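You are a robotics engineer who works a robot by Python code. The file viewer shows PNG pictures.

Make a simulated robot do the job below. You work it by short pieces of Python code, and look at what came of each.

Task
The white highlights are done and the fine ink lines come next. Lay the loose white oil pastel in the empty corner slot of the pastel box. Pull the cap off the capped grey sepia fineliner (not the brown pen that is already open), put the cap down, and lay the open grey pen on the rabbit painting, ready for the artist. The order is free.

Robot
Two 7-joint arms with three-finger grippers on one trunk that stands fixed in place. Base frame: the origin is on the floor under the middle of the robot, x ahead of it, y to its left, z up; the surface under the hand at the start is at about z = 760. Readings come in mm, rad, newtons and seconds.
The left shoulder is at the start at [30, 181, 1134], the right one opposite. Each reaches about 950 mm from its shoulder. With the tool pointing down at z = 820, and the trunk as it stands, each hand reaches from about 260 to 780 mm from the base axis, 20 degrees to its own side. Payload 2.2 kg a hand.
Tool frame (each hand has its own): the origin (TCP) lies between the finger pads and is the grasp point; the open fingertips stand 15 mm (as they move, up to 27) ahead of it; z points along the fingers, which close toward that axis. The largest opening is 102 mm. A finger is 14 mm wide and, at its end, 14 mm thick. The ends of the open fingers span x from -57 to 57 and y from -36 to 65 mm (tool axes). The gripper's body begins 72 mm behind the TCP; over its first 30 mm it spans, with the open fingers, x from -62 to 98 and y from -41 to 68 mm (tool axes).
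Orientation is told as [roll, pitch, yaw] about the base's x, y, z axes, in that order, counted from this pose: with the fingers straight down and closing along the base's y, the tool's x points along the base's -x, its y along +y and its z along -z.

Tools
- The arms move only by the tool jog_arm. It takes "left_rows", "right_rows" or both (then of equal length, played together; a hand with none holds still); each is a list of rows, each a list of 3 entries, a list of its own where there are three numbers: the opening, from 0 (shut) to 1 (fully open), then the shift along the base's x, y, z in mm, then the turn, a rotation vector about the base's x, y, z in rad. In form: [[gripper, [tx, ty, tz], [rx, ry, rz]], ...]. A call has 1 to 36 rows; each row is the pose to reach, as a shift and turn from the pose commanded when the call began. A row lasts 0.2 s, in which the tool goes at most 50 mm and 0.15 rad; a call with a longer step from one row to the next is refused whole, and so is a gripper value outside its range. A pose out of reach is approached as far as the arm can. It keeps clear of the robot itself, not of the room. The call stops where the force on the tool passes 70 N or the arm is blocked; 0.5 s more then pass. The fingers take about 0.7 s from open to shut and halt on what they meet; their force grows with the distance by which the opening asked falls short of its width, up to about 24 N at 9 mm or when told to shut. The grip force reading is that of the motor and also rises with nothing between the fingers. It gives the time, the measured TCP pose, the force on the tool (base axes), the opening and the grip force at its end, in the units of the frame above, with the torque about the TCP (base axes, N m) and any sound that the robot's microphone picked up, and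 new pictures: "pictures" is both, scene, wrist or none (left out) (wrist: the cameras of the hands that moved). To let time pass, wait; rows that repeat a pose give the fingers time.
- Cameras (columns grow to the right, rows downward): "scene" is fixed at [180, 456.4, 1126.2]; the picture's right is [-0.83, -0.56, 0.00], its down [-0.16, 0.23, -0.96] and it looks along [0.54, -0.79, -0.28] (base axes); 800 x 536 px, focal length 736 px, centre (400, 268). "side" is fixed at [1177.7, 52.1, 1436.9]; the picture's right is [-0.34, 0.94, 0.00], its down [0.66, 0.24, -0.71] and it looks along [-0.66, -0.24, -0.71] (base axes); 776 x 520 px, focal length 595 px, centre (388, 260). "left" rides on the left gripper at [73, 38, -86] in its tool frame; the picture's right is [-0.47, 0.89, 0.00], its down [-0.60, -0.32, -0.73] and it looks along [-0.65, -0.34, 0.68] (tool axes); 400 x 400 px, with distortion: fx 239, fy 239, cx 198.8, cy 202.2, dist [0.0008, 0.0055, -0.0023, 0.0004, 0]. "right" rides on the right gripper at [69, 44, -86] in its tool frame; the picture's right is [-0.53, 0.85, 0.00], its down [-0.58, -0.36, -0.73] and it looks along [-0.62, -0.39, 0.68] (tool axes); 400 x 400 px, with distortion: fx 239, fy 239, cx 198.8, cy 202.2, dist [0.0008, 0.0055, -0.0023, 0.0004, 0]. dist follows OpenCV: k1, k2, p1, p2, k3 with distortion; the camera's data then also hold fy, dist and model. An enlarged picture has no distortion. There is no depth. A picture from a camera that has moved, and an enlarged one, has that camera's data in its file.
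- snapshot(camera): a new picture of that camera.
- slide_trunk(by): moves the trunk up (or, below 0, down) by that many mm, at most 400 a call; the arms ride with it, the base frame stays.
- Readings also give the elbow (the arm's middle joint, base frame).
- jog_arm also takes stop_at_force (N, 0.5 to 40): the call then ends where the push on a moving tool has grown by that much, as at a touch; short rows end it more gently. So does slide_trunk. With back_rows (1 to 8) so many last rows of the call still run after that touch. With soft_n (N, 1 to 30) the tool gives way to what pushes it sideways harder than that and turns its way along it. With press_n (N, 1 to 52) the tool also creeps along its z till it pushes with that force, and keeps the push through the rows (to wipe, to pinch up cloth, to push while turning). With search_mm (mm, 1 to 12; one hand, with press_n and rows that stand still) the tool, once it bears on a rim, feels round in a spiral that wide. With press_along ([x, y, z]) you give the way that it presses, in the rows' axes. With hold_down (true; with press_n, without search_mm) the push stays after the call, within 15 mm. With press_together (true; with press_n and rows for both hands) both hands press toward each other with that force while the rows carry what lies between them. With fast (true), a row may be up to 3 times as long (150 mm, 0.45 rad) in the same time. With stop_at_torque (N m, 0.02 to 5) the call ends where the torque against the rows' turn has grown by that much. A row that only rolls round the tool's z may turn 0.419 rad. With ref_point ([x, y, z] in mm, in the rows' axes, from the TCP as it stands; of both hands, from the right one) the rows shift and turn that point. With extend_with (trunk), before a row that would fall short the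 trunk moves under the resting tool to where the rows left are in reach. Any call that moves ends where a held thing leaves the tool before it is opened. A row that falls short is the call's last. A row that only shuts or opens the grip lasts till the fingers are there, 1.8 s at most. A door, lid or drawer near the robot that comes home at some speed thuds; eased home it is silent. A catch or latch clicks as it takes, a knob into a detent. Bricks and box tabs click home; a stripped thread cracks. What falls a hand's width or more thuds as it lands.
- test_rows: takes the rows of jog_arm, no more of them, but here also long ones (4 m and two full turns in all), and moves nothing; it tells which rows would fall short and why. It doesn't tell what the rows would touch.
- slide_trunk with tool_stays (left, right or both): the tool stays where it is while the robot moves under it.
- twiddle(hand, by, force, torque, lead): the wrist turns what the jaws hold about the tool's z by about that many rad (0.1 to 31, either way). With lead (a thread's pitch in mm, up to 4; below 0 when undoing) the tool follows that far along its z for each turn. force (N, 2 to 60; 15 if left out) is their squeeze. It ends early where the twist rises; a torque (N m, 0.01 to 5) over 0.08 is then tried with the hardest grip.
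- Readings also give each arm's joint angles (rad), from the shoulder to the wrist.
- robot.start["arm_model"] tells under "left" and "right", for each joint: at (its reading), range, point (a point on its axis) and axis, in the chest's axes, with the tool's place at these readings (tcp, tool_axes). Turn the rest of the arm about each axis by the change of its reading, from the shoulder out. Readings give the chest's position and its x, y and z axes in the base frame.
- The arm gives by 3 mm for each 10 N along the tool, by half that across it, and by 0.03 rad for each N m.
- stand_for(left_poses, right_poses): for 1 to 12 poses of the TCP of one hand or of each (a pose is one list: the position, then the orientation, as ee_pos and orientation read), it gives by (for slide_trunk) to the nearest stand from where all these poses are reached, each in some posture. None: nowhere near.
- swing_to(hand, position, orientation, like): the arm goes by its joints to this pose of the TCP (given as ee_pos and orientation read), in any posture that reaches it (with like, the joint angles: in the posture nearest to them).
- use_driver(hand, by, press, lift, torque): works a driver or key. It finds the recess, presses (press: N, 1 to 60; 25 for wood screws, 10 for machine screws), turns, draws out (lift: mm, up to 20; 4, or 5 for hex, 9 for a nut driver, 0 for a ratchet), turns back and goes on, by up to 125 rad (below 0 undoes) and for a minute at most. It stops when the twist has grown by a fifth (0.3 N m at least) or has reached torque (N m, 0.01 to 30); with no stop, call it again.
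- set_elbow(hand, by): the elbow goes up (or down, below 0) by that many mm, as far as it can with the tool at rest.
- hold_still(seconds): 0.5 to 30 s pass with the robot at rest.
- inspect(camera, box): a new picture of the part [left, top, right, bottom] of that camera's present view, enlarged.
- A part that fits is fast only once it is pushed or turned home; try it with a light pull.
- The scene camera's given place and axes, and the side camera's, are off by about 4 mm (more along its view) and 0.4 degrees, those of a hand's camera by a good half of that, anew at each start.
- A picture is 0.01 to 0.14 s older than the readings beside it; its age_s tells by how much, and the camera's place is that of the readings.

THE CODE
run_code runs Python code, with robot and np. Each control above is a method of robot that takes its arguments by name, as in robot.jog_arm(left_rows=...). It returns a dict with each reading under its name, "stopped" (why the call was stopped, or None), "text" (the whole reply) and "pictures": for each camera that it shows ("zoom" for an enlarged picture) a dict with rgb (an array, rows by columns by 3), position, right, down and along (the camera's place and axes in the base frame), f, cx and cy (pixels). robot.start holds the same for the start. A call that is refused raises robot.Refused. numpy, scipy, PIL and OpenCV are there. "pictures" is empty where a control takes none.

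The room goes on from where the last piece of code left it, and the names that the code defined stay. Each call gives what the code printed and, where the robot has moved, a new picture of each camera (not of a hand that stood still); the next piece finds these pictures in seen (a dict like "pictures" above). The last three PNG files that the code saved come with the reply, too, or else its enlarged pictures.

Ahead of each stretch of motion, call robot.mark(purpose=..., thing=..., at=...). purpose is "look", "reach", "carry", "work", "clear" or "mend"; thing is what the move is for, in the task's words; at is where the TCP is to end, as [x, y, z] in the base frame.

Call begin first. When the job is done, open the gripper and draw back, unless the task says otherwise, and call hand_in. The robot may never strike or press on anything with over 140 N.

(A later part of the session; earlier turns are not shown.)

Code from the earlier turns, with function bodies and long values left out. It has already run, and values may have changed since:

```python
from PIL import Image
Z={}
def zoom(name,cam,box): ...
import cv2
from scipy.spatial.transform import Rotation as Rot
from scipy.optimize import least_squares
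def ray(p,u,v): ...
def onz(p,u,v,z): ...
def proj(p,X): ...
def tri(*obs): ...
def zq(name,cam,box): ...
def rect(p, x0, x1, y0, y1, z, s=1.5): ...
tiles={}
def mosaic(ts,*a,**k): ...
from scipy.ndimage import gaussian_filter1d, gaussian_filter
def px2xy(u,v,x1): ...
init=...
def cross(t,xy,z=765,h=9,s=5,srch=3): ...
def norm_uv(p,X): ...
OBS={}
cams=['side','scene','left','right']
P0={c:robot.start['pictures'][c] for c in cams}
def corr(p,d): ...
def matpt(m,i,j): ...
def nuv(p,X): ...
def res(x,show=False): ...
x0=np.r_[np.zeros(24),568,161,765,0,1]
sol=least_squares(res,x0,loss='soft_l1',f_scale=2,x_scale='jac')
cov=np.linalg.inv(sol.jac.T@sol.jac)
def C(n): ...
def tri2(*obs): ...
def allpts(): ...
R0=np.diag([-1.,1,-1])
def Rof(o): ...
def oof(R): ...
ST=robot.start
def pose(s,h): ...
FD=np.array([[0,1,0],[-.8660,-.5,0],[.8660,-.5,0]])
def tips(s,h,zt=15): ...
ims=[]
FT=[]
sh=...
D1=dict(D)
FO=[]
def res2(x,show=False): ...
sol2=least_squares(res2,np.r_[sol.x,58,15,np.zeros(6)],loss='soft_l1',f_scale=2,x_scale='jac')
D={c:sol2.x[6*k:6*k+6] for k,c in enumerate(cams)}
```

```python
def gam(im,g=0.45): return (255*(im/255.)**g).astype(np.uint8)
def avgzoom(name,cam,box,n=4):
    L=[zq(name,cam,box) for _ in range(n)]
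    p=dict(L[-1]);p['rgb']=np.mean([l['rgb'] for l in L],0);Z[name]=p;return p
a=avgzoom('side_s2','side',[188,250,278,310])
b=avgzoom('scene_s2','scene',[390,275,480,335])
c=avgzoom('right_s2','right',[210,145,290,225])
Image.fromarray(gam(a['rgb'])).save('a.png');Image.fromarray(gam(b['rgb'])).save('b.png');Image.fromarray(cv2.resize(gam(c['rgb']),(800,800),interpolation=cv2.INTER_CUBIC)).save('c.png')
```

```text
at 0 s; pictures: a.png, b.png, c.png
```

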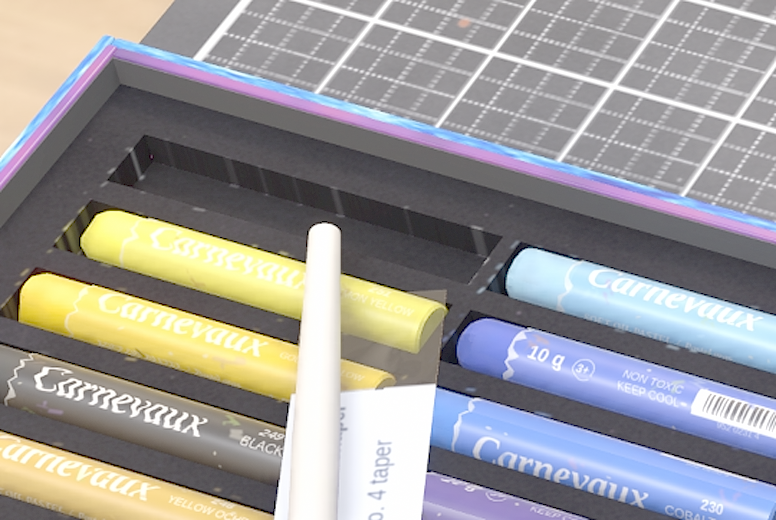

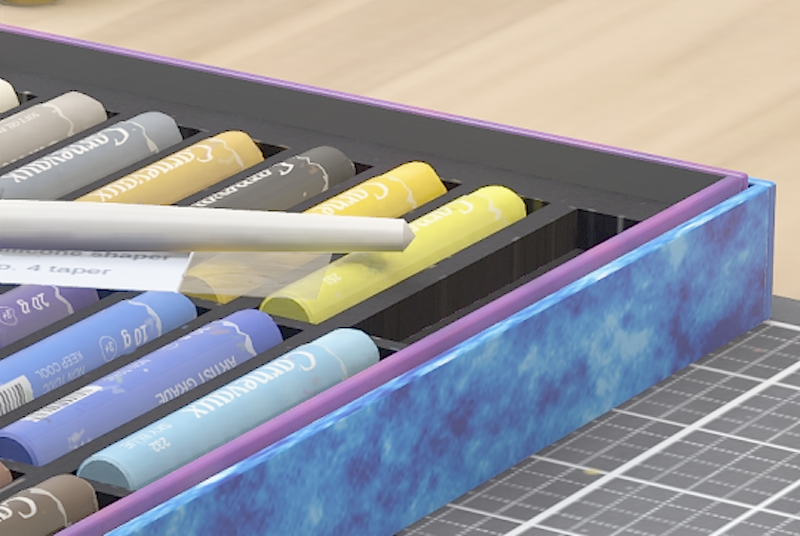

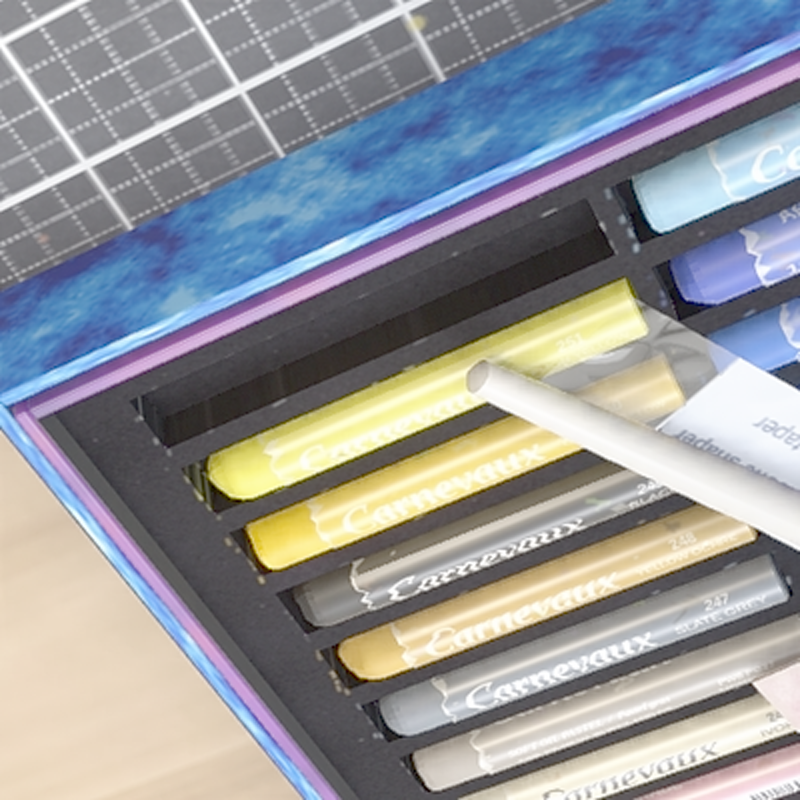

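```python
print('slot near-right',tri2(('side_s2',144,135),('right_s2',139/2,398/2)))
print('slot far-right',tri2(('side_s2',106,180),('right_s2',167/2,448/2),('scene_s2',577,208)))
print('slot near-left',tri2(('side_s2',503,236),('right_s2',587/2,200/2)))
print('slot far-left',tri2(('side_s2',469,284),('right_s2',614/2,252/2)))
print('inner wall corner top',tri2(('side_s2',117,58),('right_s2',35/2,417/2),('scene_s2',726,176)))
s2=C('side_s2')
print('wall corner foot',onz(s2,122,84,779.5))
for z in (770,771,772,773,774): print(z,'slot floor corner',onz(s2,150,164,z))
print('taper',tri2(('side_s2',324,230),('right_s2',478/2,378/2),('scene_s2',409,235)))
print('taper tip',tri2(('side_box',370,276),('scene_box',337,218)))
print('yellow flat',tri2(('side_s2',433,329),('right_s2',639/2,305/2),('scene_s2',284,318)))
a=zq('side_p2','side',[430,265,490,305]);b=zq('scene_p2','scene',[325,408,405,462]);c=zq('left_p2','left',[60,25,110,75])
Image.fromarray(a['rgb']).save('a.png');Image.fromarray(b['rgb']).save('b.png');Image.fromarray(c['rgb']).save('c.png')
```

```text
slot near-right (array([ 678.11, -437.94,  782.18]), array([0.59, 0.59]))
slot far-right (array([ 689.81, -438.79,  782.01]), array([0.14, 0.2 , 0.11]))
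slot near-left (array([ 677.69, -366.13,  782.25]), array([0.11, 0.11]))
slot far-left (array([ 689.3 , -366.24,  781.65]), array([0.08, 0.08]))
inner wall corner top (array([ 667.81, -449.6 ,  788.5 ]), array([0.39, 0.53, 0.47]))
wall corner foot [ 666.22 -451.52  779.5 ]
770 slot floor corner [ 674.63 -442.72  770.  ]
771 slot floor corner [ 675.38 -441.98  771.  ]
772 slot floor corner [ 676.14 -441.23  772.  ]
773 slot floor corner [ 676.89 -440.49  773.  ]
774 slot floor corner [ 677.65 -439.75  774.  ]
taper (array([ 693.28, -390.54,  790.37]), array([0.09, 0.34, 0.35]))
taper tip (array([ 813.45, -322.06,  790.57]), array([0.29, 0.29]))
yellow flat (array([ 700.85, -366.53,  781.73]), array([0.11, 0.1 , 0.15]))
at 0 s; pictures: a.png, b.png, c.png
```

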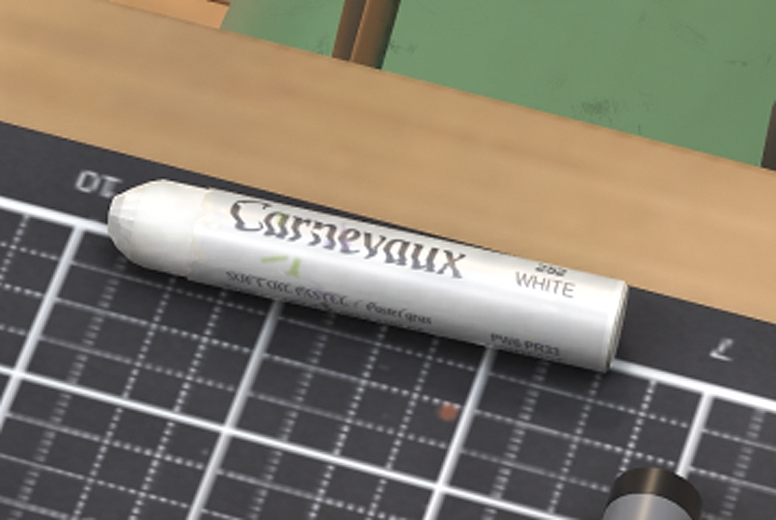

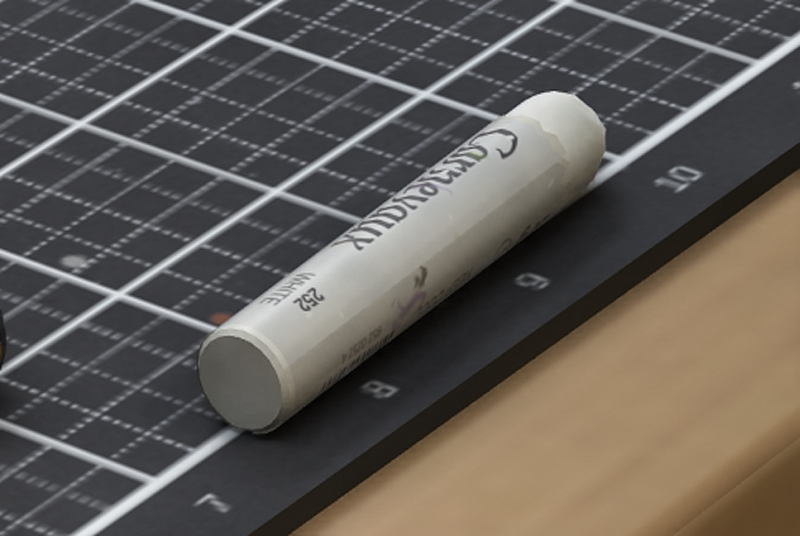

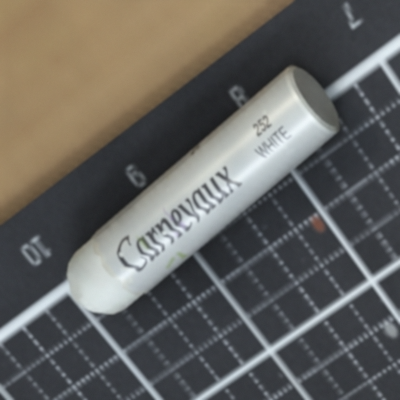

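```python
a=zq('side_c2','side',[410,298,530,380]);b=zq('scene_c2','scene',[205,385,275,432]);c=zq('side_brown','side',[530,322,650,404])
Image.fromarray(a['rgb']).save('a.png');Image.fromarray(b['rgb']).save('b.png');Image.fromarray(c['rgb']).save('c.png')
```

```text
at 0 s; pictures: a.png, b.png, c.png
```

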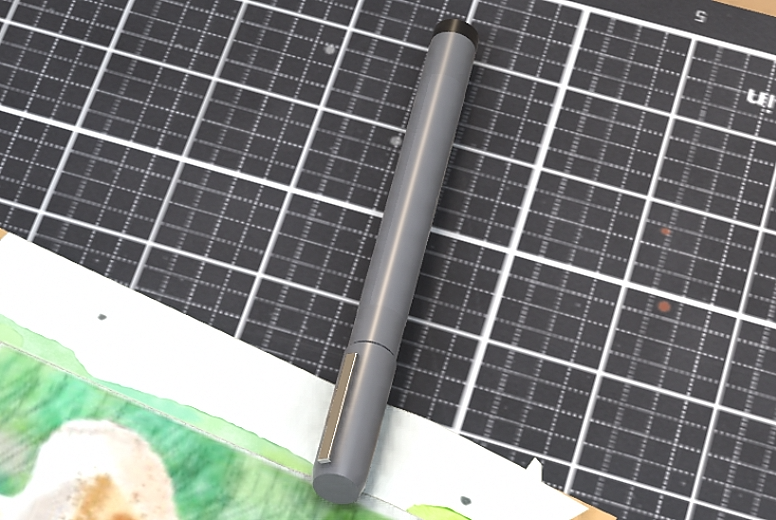

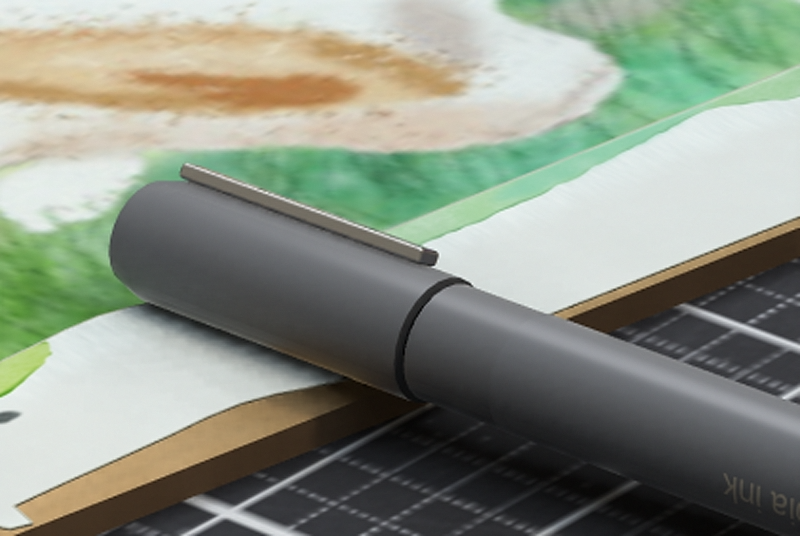

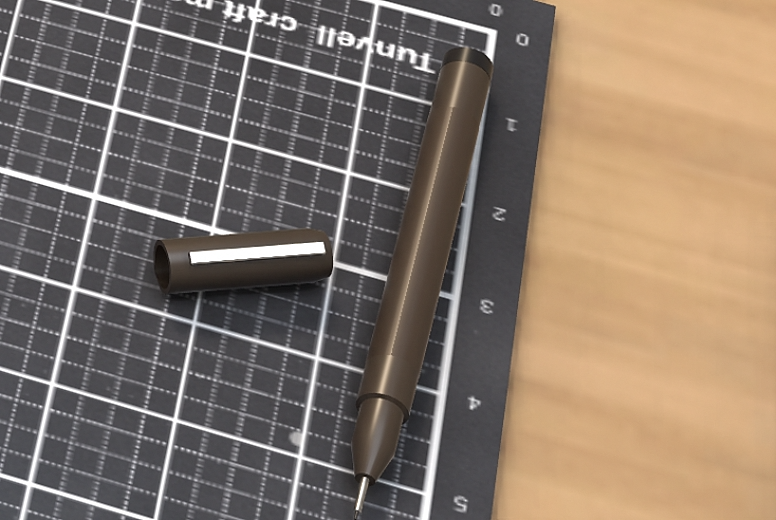

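```python
def unit(v): v=np.array(v,float);return v/np.linalg.norm(v)
def drawcyl(im,q,A,B,r,col=(0,255,0)):
    A=np.array(A,float);B=np.array(B,float);a=unit(B-A);n=unit(np.cross(a,A-q['position']));m=np.cross(a,n)
    pts=[A+(B-A)*t+s*r*n for t in np.linspace(0,1,25) for s in(-1,1)]
    pts+=[E+r*(n*np.cos(t)+m*np.sin(t)) for E in(A,B) for t in np.linspace(0,6.28,20)]
    for u,v in proj(q,np.array(pts)): cv2.circle(im,(int(u),int(v)),1,col,-1)
PB=np.array([594.3,-23.2,769.2]);PE=np.array([728.4,-16.1,773.6]);pa=unit(PE-PB);PJ=PE-35*pa
WA=np.array([570.6,-33.9,768.7]);WB=np.array([573.8,-94.5,768.7])
zq('left_c2','left',[95,40,190,135]);zq('scene_c3','scene',[205,380,335,467])
for n,f in(('side_c2','a'),('scene_c3','b'),('left_c2','c')):
    im=Z[n]['rgb'].copy();q=C(n)
    if im.shape[0]==400:
        im=cv2.resize(im,(800,800),interpolation=cv2.INTER_CUBIC);q=dict(q,f=q['f']*2,cx=q['cx']*2,cy=q['cy']*2)
    drawcyl(im,q,PB,PJ,5.75);drawcyl(im,q,PJ,PE,6.1,(255,0,0));Image.fromarray(im).save(f+'.png')
def rows_to(s,h,way,g):
    p0,Rr=pose(s,h)
    return [[g,list(np.array(p)-p0),list(Rot.from_matrix(R@Rr.T).as_rotvec())] for p,R in way]
for x in(720,735,745,755,765):
    for pitch in(0,-0.05):
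        o=[0,pitch,0.25]
        print(x,pitch,robot.stand_for(right_poses=[[x,-65,793,*o]])['text'][:200].replace('\n',' | '))
        print('    ',robot.test_rows(right_rows=rows_to(ST,'right',[([624,-25,850],Rof([0,0,0])),([x,-65,793],Rof(o))],0.3))['text'][:400].replace('\n',' | '))
```

```text
720 0 by: None
     every row is in reach
720 -0.05 by: -100.0
     every row is in reach
735 0 by: None
     every row is in reach
735 -0.05 by: None
     every row is in reach
745 0 by: None
     right hand would fall short: row 2 (row 2: the arm is stretched; short by 6.0 mm and 0.017 rad; the last pose is in reach with the trunk moved by -50.0 mm; with extend_with the robot looks for a place from which the rows are in reach)
745 -0.05 by: None
     every row is in reach
755 0 by: None
     right hand would fall short: row 2 (row 2: the arm is stretched; short by 17.0 mm and 0.035 rad; no clear posture reaches the last pose from here; it does with the tool turned by [0.122, -0.506, 0.0] rad about the base axes; with extend_with the robot looks for a place from which the rows are in reach)
755 -0.05 by: None
     right hand would fall short: row 2 (row 2: the arm is stretched; short by 4.0 mm and 0.0 rad; the last pose is in reach with the trunk moved by -50.0 mm; with extend_with the robot looks for a place from which the rows are in reach)
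765 0 by: None
     right hand would fall short: row 2 (row 2: the arm is stretched; short by 28.0 mm and 0.035 rad; no clear posture reaches the last pose from here; it does with the tool turned by [0.122, -0.506, 0.0] rad about the base axes; with extend_with the robot looks for a place from which the rows are in reach)
765 -0.05 by: None
     right hand would fall short: row 2 (row 2: the arm is stretched; short by 16.0 mm and 0.017 rad; no clear posture reaches the last pose from here; it does with the tool turned by [0.122, -0.506, 0.0] rad about the base axes; with extend_with the robot looks for a place from which the rows are in reach)
at 0 s; pictures: scene, side, a.png, b.png, c.png
```

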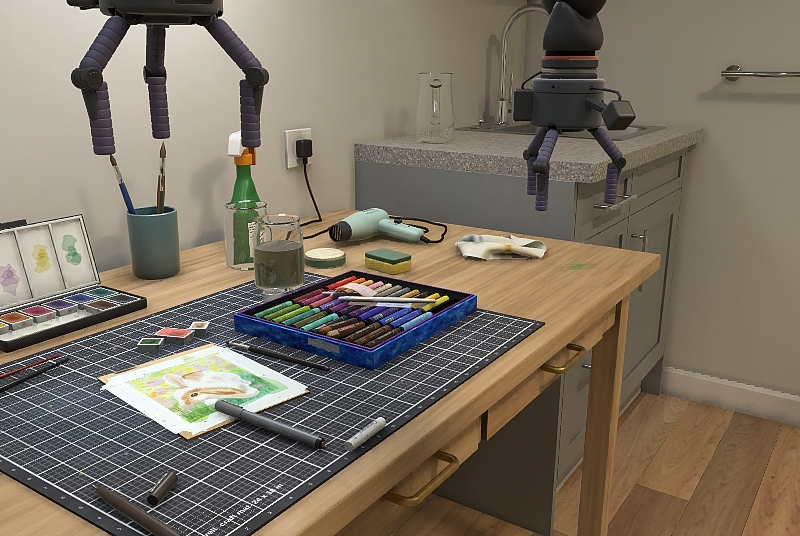

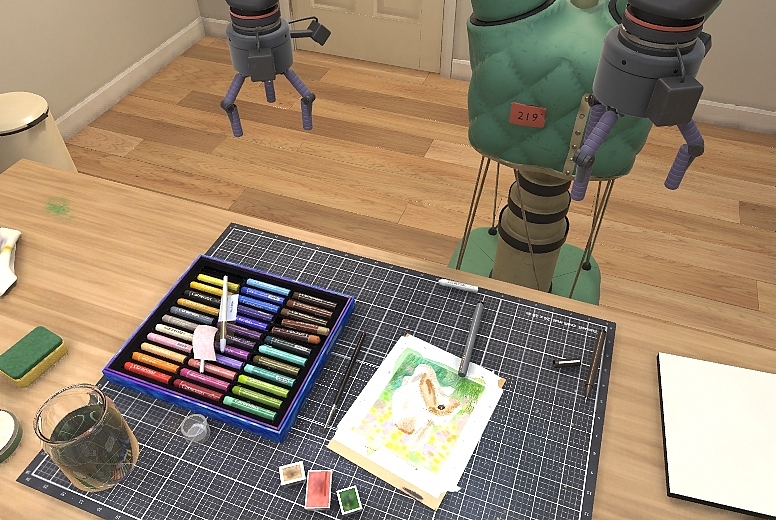

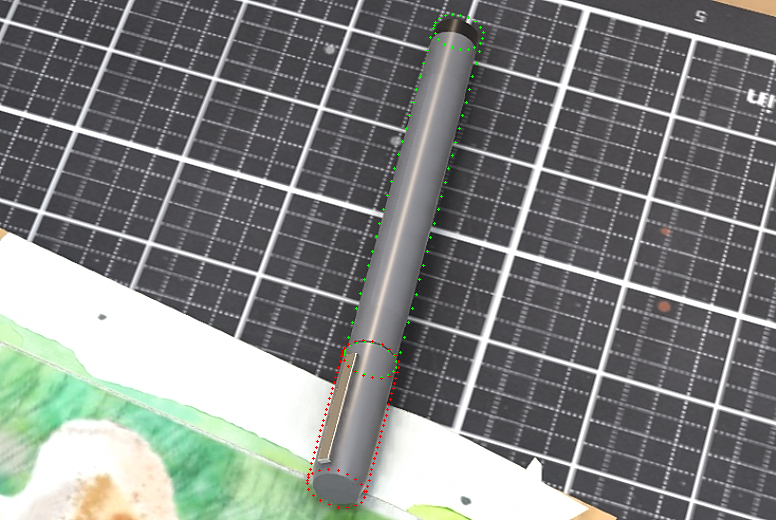

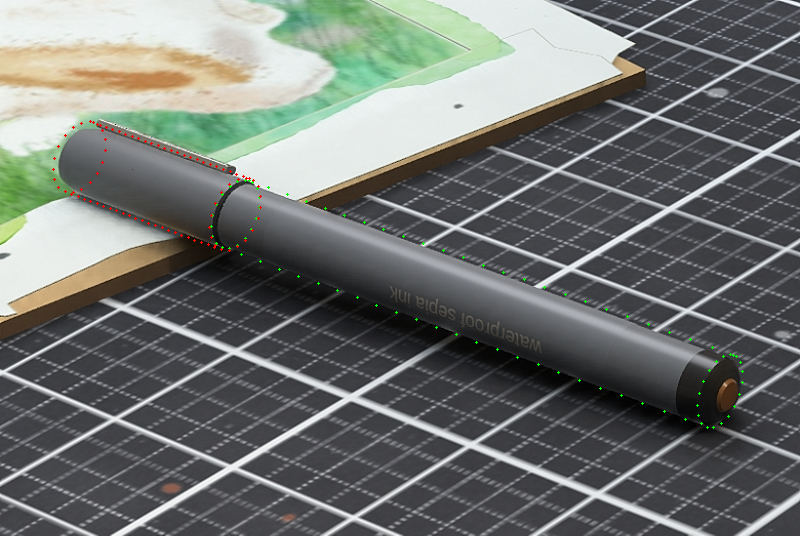

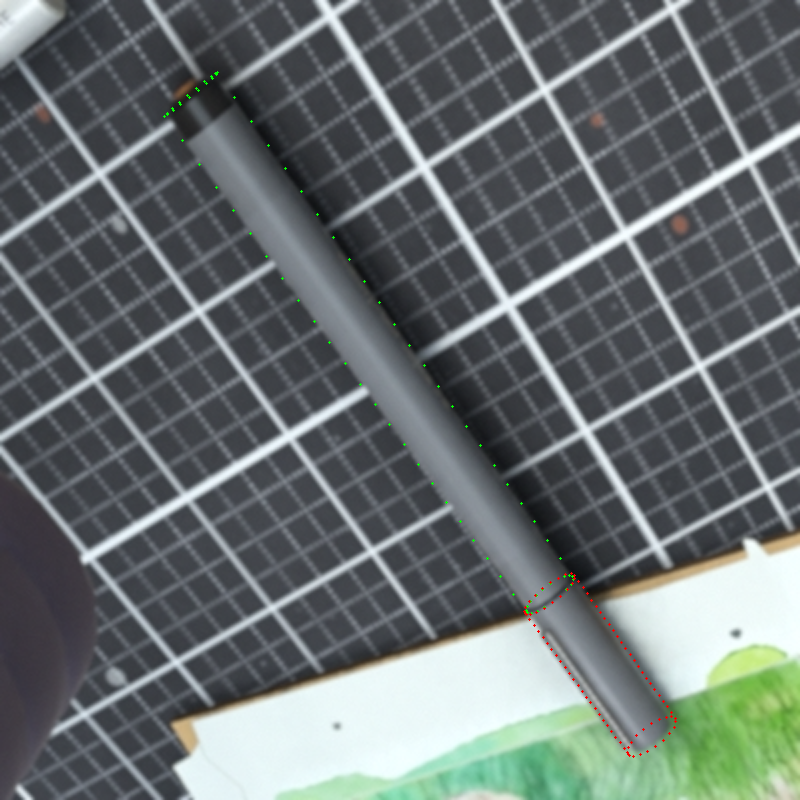

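```python
from scipy.interpolate import PchipInterpolator
from scipy.spatial.transform import Slerp
PB=np.array([594.3,-23.5,768.5]);PE=np.array([728.2,-16.2,773.2]);pa=unit(PE-PB)
def RV(*v): return Rot.from_rotvec(v).as_matrix()
penyaw=np.arctan2(pa[1],pa[0]);print(penyaw)
Rpick=Rof([0,-0.035,penyaw])
Rpull=RV(0,-0.61,0)@Rof([0,0,np.pi/2])
Rl=Rof([0,0,0])
G=np.array([0,4.1,20.])
gp=np.array([600,-75,850.])
rw=[([624,-26,830],Rpick),([624,-26,790],Rpick),([624,-26,820],Rpick),(gp-Rpull@G,Rpull),(gp-Rpull@G,Rpull),(gp-Rpull@G,Rpull),(gp-Rpull@G,Rpull),([742,-65,820],Rof([0,-0.02,0.2])),([742,-65,792],Rof([0,-0.02,0.2]))]
lw=[([600,170,960],Rl),([600,170,960],Rl),([600,170,960],Rl),([600,60,900],Rl),([600,24,870],Rl),([600,70,870],Rl),([625,60,789],Rl),([560,200,900],Rl),([560,200,900],Rl)]
print(robot.test_rows(right_rows=rows_to(ST,'right',rw,0.3),left_rows=rows_to(ST,'left',lw,0.3))['text'])
S=ST
def plan(s,h,way,n=None,vmax=42,wmax=0.13):
    """way: list of (pos,R,grip); a smooth path from the measured pose, eased at both ends"""
    p0,Rr=pose(s,h);g0=GR[h]
    P=np.array([p0]+[w[0] for w in way],float);Rs=Rot.from_matrix([Rr]+[w[1] for w in way]);g=np.array([g0]+[w[2] for w in way])
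    d=np.maximum(np.linalg.norm(np.diff(P,axis=0),axis=1)/vmax,(Rs[1:]*Rs[:-1].inv()).magnitude()/wmax)+1e-3
    u=np.r_[0,np.cumsum(d)];f=PchipInterpolator(u,P);sl=Slerp(u,Rs)
    N=n or int(np.ceil(u[-1]))+1
    while True:
        k=np.arange(N)+0.5;ramp=min(2.5,N/2);v=np.minimum(1,np.minimum(k,N-k)/ramp);t=np.minimum(np.cumsum(v)/v.sum()*u[-1],u[-1])
        Q=f(t);RR=sl(t)
        st=np.linalg.norm(np.diff(np.vstack([p0,Q]),axis=0),axis=1).max()
        A=Rot.concatenate([Rs[0],RR]);sw=(A[1:]*A[:-1].inv()).magnitude().max()
        if st<=max(vmax*1.1,1) and st<49.5 and sw<=min(wmax*1.1,0.148): break
        N+=1
    return [[float(np.interp(t[i],u,g)),[float(a) for a in Q[i]-p0],[float(a) for a in (RR[i]*Rs[0].inv()).as_rotvec()]] for i in range(N)]
GR={'left':1.0,'right':1.0}
def show(s):
    print('stopped',s['stopped'],'t',s['time_s'])
    for h in('left','right'):
        if h+'_ee_pos' in s: print(h,s[h+'_ee_pos'],list(np.round(s[h+'_orientation'],3).tolist()),'F',s[h+'_wrist_force'],'w',s[h+'_width'],'gf',s[h+'_gripper_force'])
    for l in s['text'].split('\n'):
        if not l.startswith(('left_','right_','time_s','chest axes')): print('  >',l)
def go(left=None,right=None,n=None,vmax=42,wmax=0.13,**kw):
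    global S
    W={h:w for h,w in(('left',left),('right',right)) if w}
    rows={h:plan(S,h,w,n,vmax,wmax) for h,w in W.items()};N=max(len(r) for r in rows.values())
    rows={h:plan(S,h,w,N,vmax,wmax) for h,w in W.items()}
    r=robot.jog_arm(**{h+'_rows':v for h,v in rows.items()},**kw)
    S={**S,**r}
    for h,w in W.items(): GR[h]=w[-1][2]
    print('rows',N);show(S);return r
def grip(h,g,n=2,**kw):
    global S
    r=robot.jog_arm(**{h+'_rows':[[g,[0,0,0],[0,0,0]]]*n},**kw);S={**S,**r};GR[h]=g;show(S);return r
# hand camera corrections, kept in the tool's frame
HC={}
for h,o in(('left',31),('right',34)):
    p,R=pose(ST,h);HC[h]=np.r_[R.T@D[h][:3],R.T@D[h][3:]]
def cam(p,c):
    if c in HC:
        _,R=pose(S,c);return corr(p,np.r_[R@HC[c][:3],R@HC[c][3:]])
    return corr(p,D[c])
V={}
def look(name,c,X,half,save=True):
    q=cam(robot.snapshot(camera=c)['pictures'][c],c) if c in HC else corr(P0[c],D[c])
    u,v=proj(q,X);H,W=q['rgb'].shape[:2];hw=half*W/H
    u=np.clip(u,hw,W-hw);v=np.clip(v,half,H-half)
    p=cam(robot.inspect(camera=c,box=[int(u-hw),int(v-half),int(u+hw),int(v+half)])['pictures']['zoom'],c)
    if c in HC: p=dict(p,rgb=cv2.resize(p['rgb'],(800,800),interpolation=cv2.INTER_CUBIC),f=p['f']*2,cx=p['cx']*2,cy=p['cy']*2)
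    V[name]=p
    if save: Image.fromarray(p['rgb']).save(name+'.png')
    return p
Gpen=PB+30*pa
Tpick=Gpen-Rpick@G;print(Gpen,Tpick)
```

```text
0.05446437945096197
every row is in reach
[624.24 -21.87 769.55] [623.76 -26.   789.54]
at 0 s; pictures: scene, side
```

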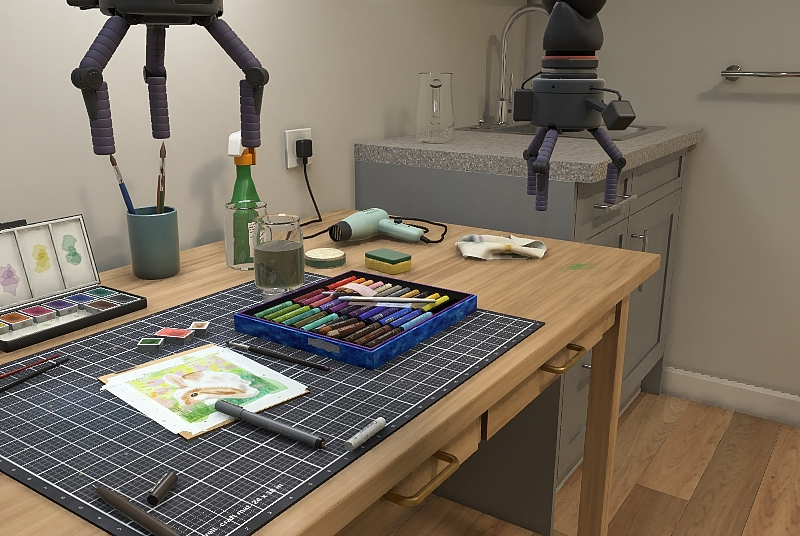

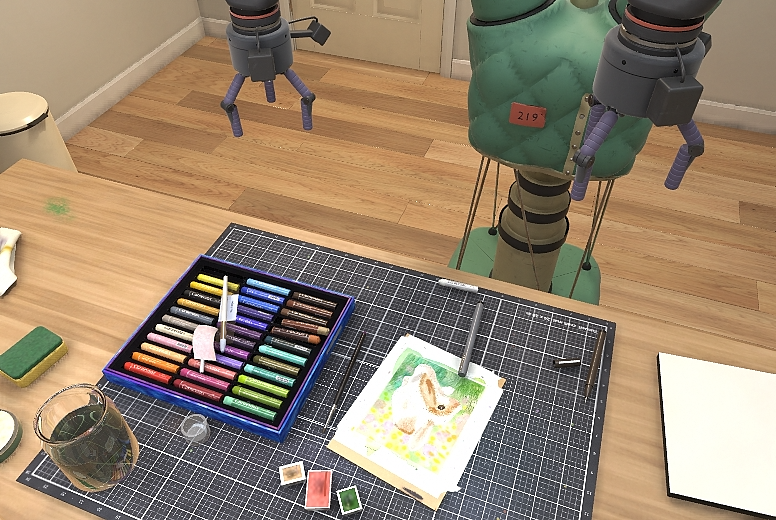

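```python
robot.mark(purpose='reach',thing='capped grey sepia fineliner',at=[float(a) for a in Tpick])
go(right=[(Tpick+[-12,-45,65],Rpick,0.32),(Tpick+[0,0,22],Rpick,0.32)],
   left=[([612,155,1025],Rl,0.6),([600,165,950],Rl,0.3)])
def drawtips(p,h,zt,rad=None,col=(0,255,0)):
    im=p['rgb'].copy();P,R=pose(S,h);rad=rad or S[h+'_width']/2+8
    for d in FD:
        ring=np.array([P+R@(d*rad+[7*np.cos(a),7*np.sin(a),zt]) for a in np.linspace(0,6.28,36)])
        for u,v in proj(p,ring): cv2.circle(im,(int(u),int(v)),1,col,-1)
    return im
for n,c,hf in(('a','scene',55),('b','side',45),('c','right',90)):
    p=look(n,c,Gpen+[0,0,12],hf,False);im=drawtips(p,'right',26);drawcyl(im,p,PB,PE,5.25,(255,0,0));Image.fromarray(im).save(n+'.png')
```

```text
rows 12
stopped None t 3.7
left [597.8, 166.7, 951.8] [-0.004, 0.003, -0.001] F [-0.4, 0.0, 0.0] w 29.9 gf 0.1
right [621.6, -25.9, 813.2] [0.0, -0.034, 0.054] F [0.2, -0.6, -0.3] w 30.4 gf 0.1
  > left joints allow a turn about the tool's z of: [3.316, -2.618]
  > right joints allow a turn about the tool's z of: [2.443, -3.491]
  > trunk travel left (down, up): [-218.0, 322.0]
  > chest position: [4.1, -0.1, 1132.0]
at 4 s; pictures: scene, right, left, side, a.png, b.png, c.png
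```

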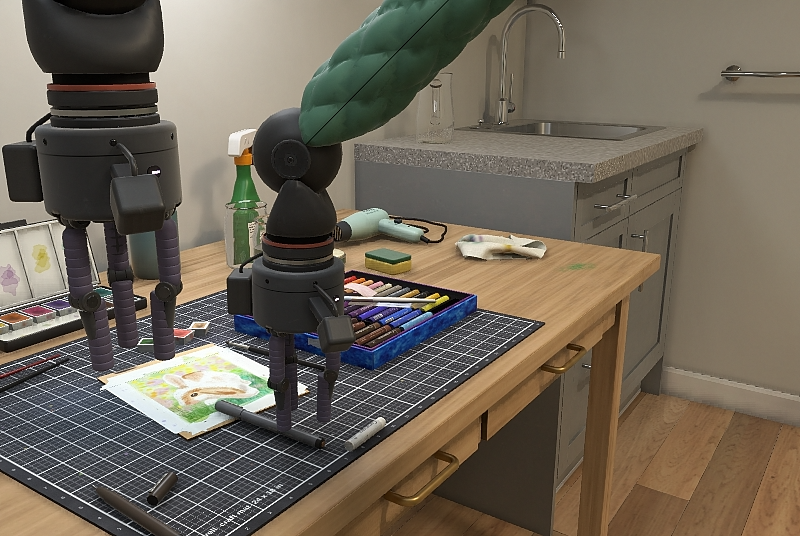

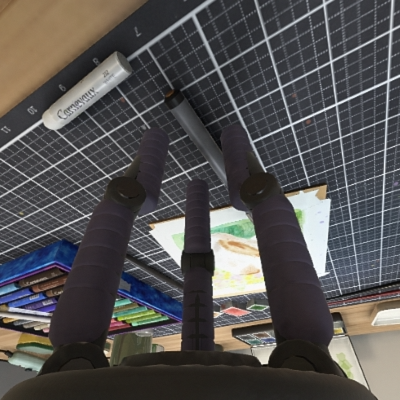

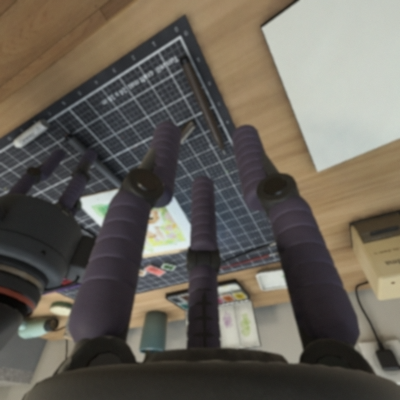

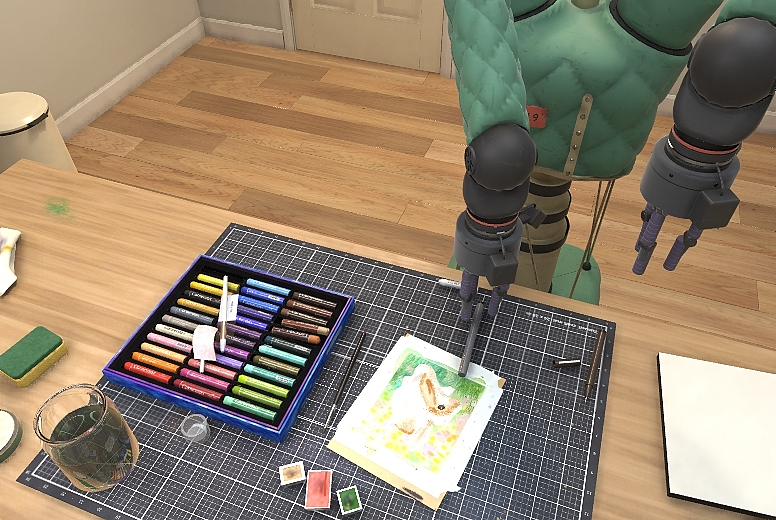

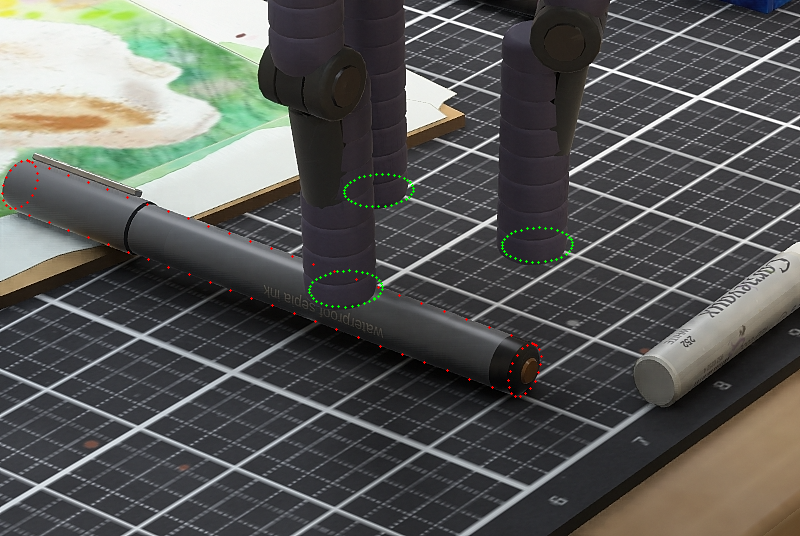

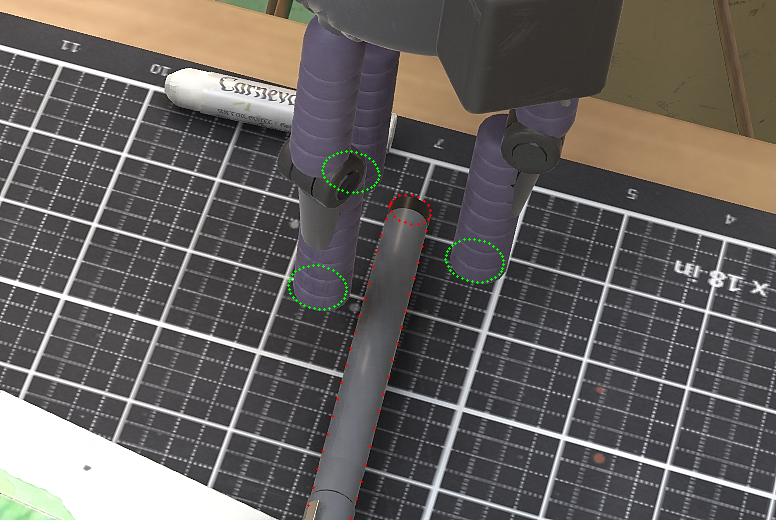

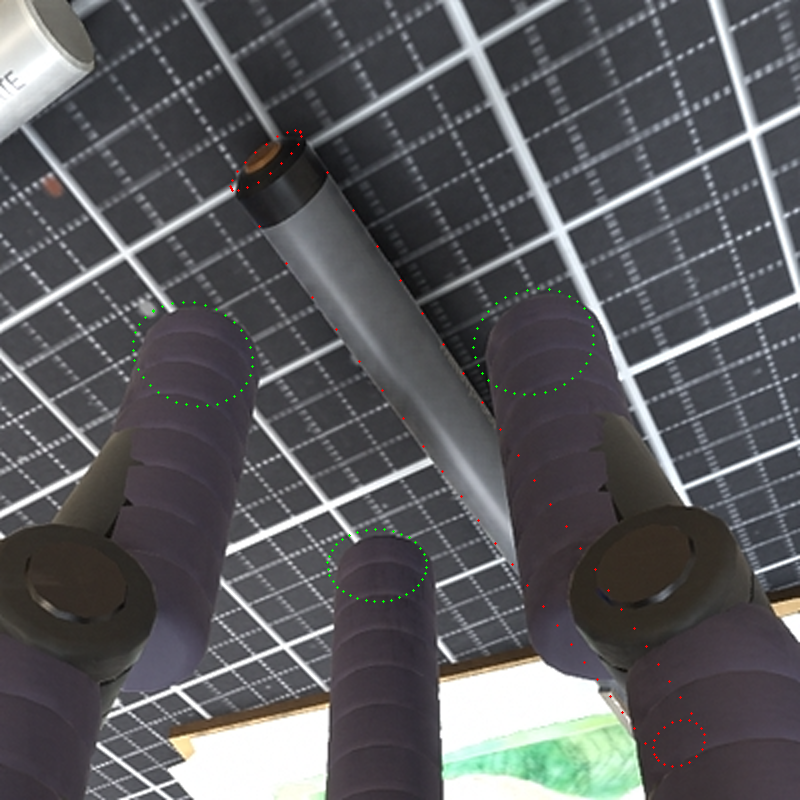

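```python
T=np.array([622.5,-26.3,790.4])
go(right=[(T,Rpick,0.32)],vmax=8,stop_at_force=5)
if not S['stopped']:
    grip('right',0.0,3)
for n,c,hf in(('a','scene',55),('b','side',45),('c','right',90)):
    p=look(n,c,Gpen+[15,0,5],hf,False);im=drawtips(p,'right',25.5);drawcyl(im,p,PB,PE,5.25,(255,0,0));Image.fromarray(im).save(n+'.png')
```

```text
rows 4
stopped None t 5.1
left [597.7, 166.7, 951.9] [-0.004, 0.003, -0.001] F [0.1, 0.2, 0.3] w 29.9 gf 0.0
right [623.1, -26.1, 790.9] [0.0, -0.034, 0.053] F [-1.2, 1.2, 2.4] w 30.4 gf 0.2
  > right joints allow a turn about the tool's z of: [2.443, -3.491]
  > trunk travel left (down, up): [-218.0, 322.0]
  > chest position: [4.1, -0.0, 1132.1]
stopped None t 6.2
left [597.8, 166.6, 951.8] [-0.004, 0.003, -0.001] F [1.0, -0.2, 0.6] w 29.9 gf 0.1
right [622.2, -26.3, 792.2] [0.0, -0.029, 0.053] F [-1.0, -0.1, 1.3] w 14.4 gf 23.9
  > right joints allow a turn about the tool's z of: [2.443, -3.491]
  > trunk travel left (down, up): [-218.0, 322.0]
  > chest position: [3.9, -0.1, 1132.0]
at 8 s; pictures: scene, right, side, a.png, b.png, c.png
```

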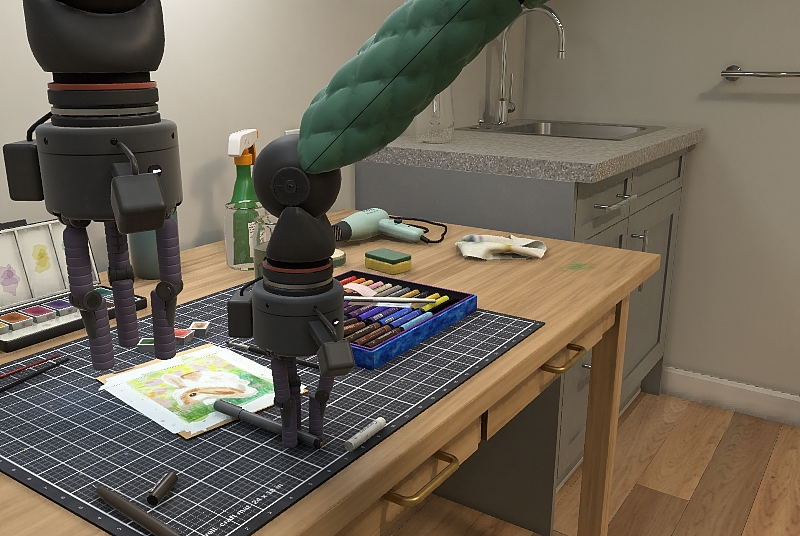

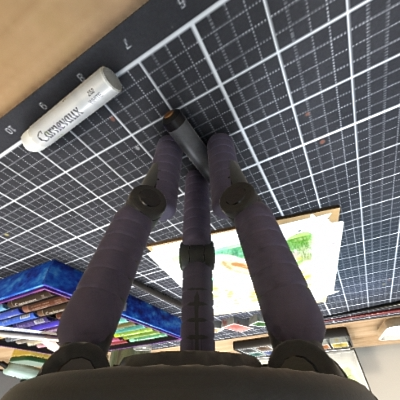

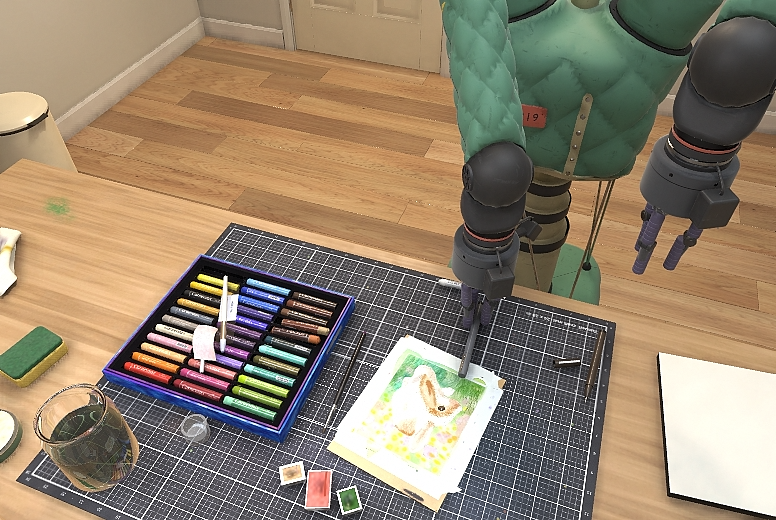

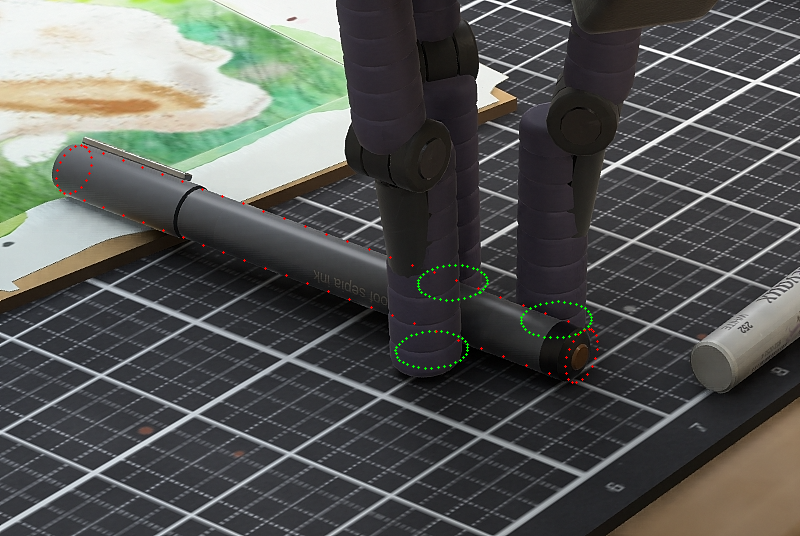

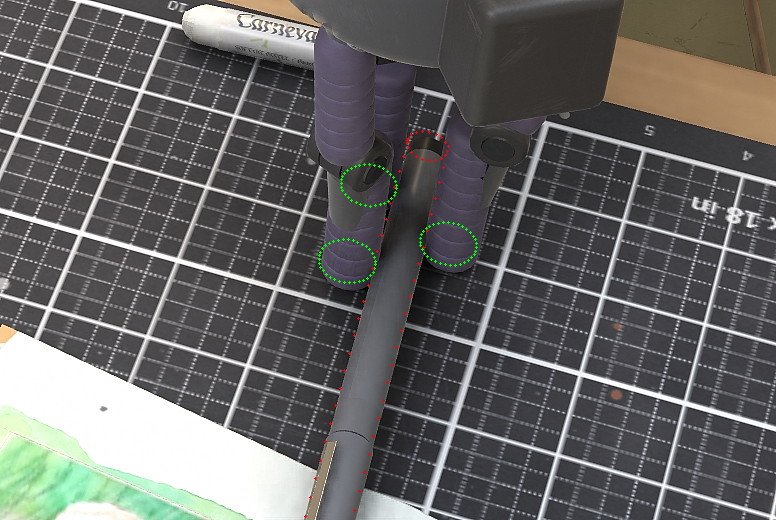

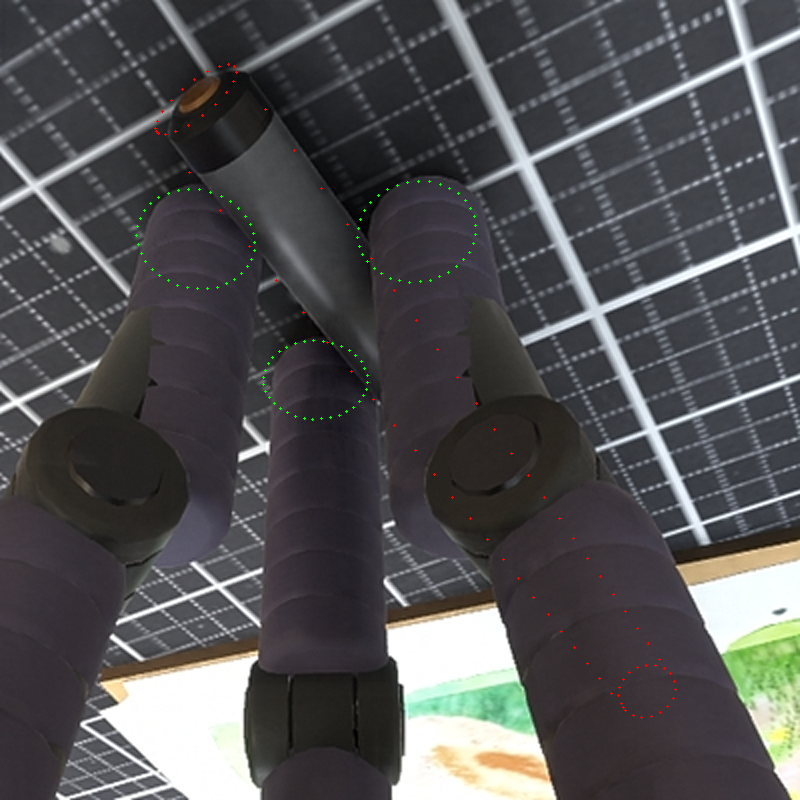

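```python
p,R=pose(S,'right')
At=R.T@(PB+[0,0.6,0.8]-p);Et=R.T@(PE+[0,0.8,0.8]-p);print(At,Et)
G=np.array([0,4.8,21.5]);gp=np.array([605,-80,840.])
Tp=gp-Rpull@G;E=Tp+Rpull@Et;print(Tp,E)
Lp=E+[0,-3.6,22]
robot.mark(purpose='carry',thing='capped grey sepia fineliner',at=[float(a) for a in Tp])
go(right=[(p+[0,0,28],R,0.0),(Tp,Rpull,0.0)],
   left=[(Lp+[0,45,55],Rl,0.3),(Lp+[0,4,22],Rl,0.3)],vmax=25)
p,R=pose(S,'right')
for n,c,hf in(('a','scene',55),('b','side',45),('c','left',80)):
    q=look(n,c,p+R@Et+[0,-20,5],hf,False);im=drawtips(q,'left',26.5);drawcyl(im,q,p+R@At,p+R@Et,5.25,(255,0,0));Image.fromarray(im).save(n+'.png')
```

```text
[28.33  4.87 22.09] [-105.86    5.27   21.28]
[596.62 -80.   860.37] [604.49  25.86 839.91]
rows 15
stopped None t 12.3
left [604.5, 26.4, 883.9] [0.001, -0.003, 0.001] F [0.0, 0.0, -0.3] w 29.9 gf 0.0
right [596.7, -79.8, 859.3] [-0.611, -0.011, 1.576] F [-0.5, 0.2, -0.4] w 14.4 gf 23.7
  > left joints allow a turn about the tool's z of: [3.491, -2.443]
  > right joints allow a turn about the tool's z of: [3.316, -3.665]
  > trunk travel left (down, up): [-218.0, 322.0]
  > chest position: [5.1, 0.3, 1132.8]
at 12 s; pictures: scene, right, left, side, a.png, b.png, c.png
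```

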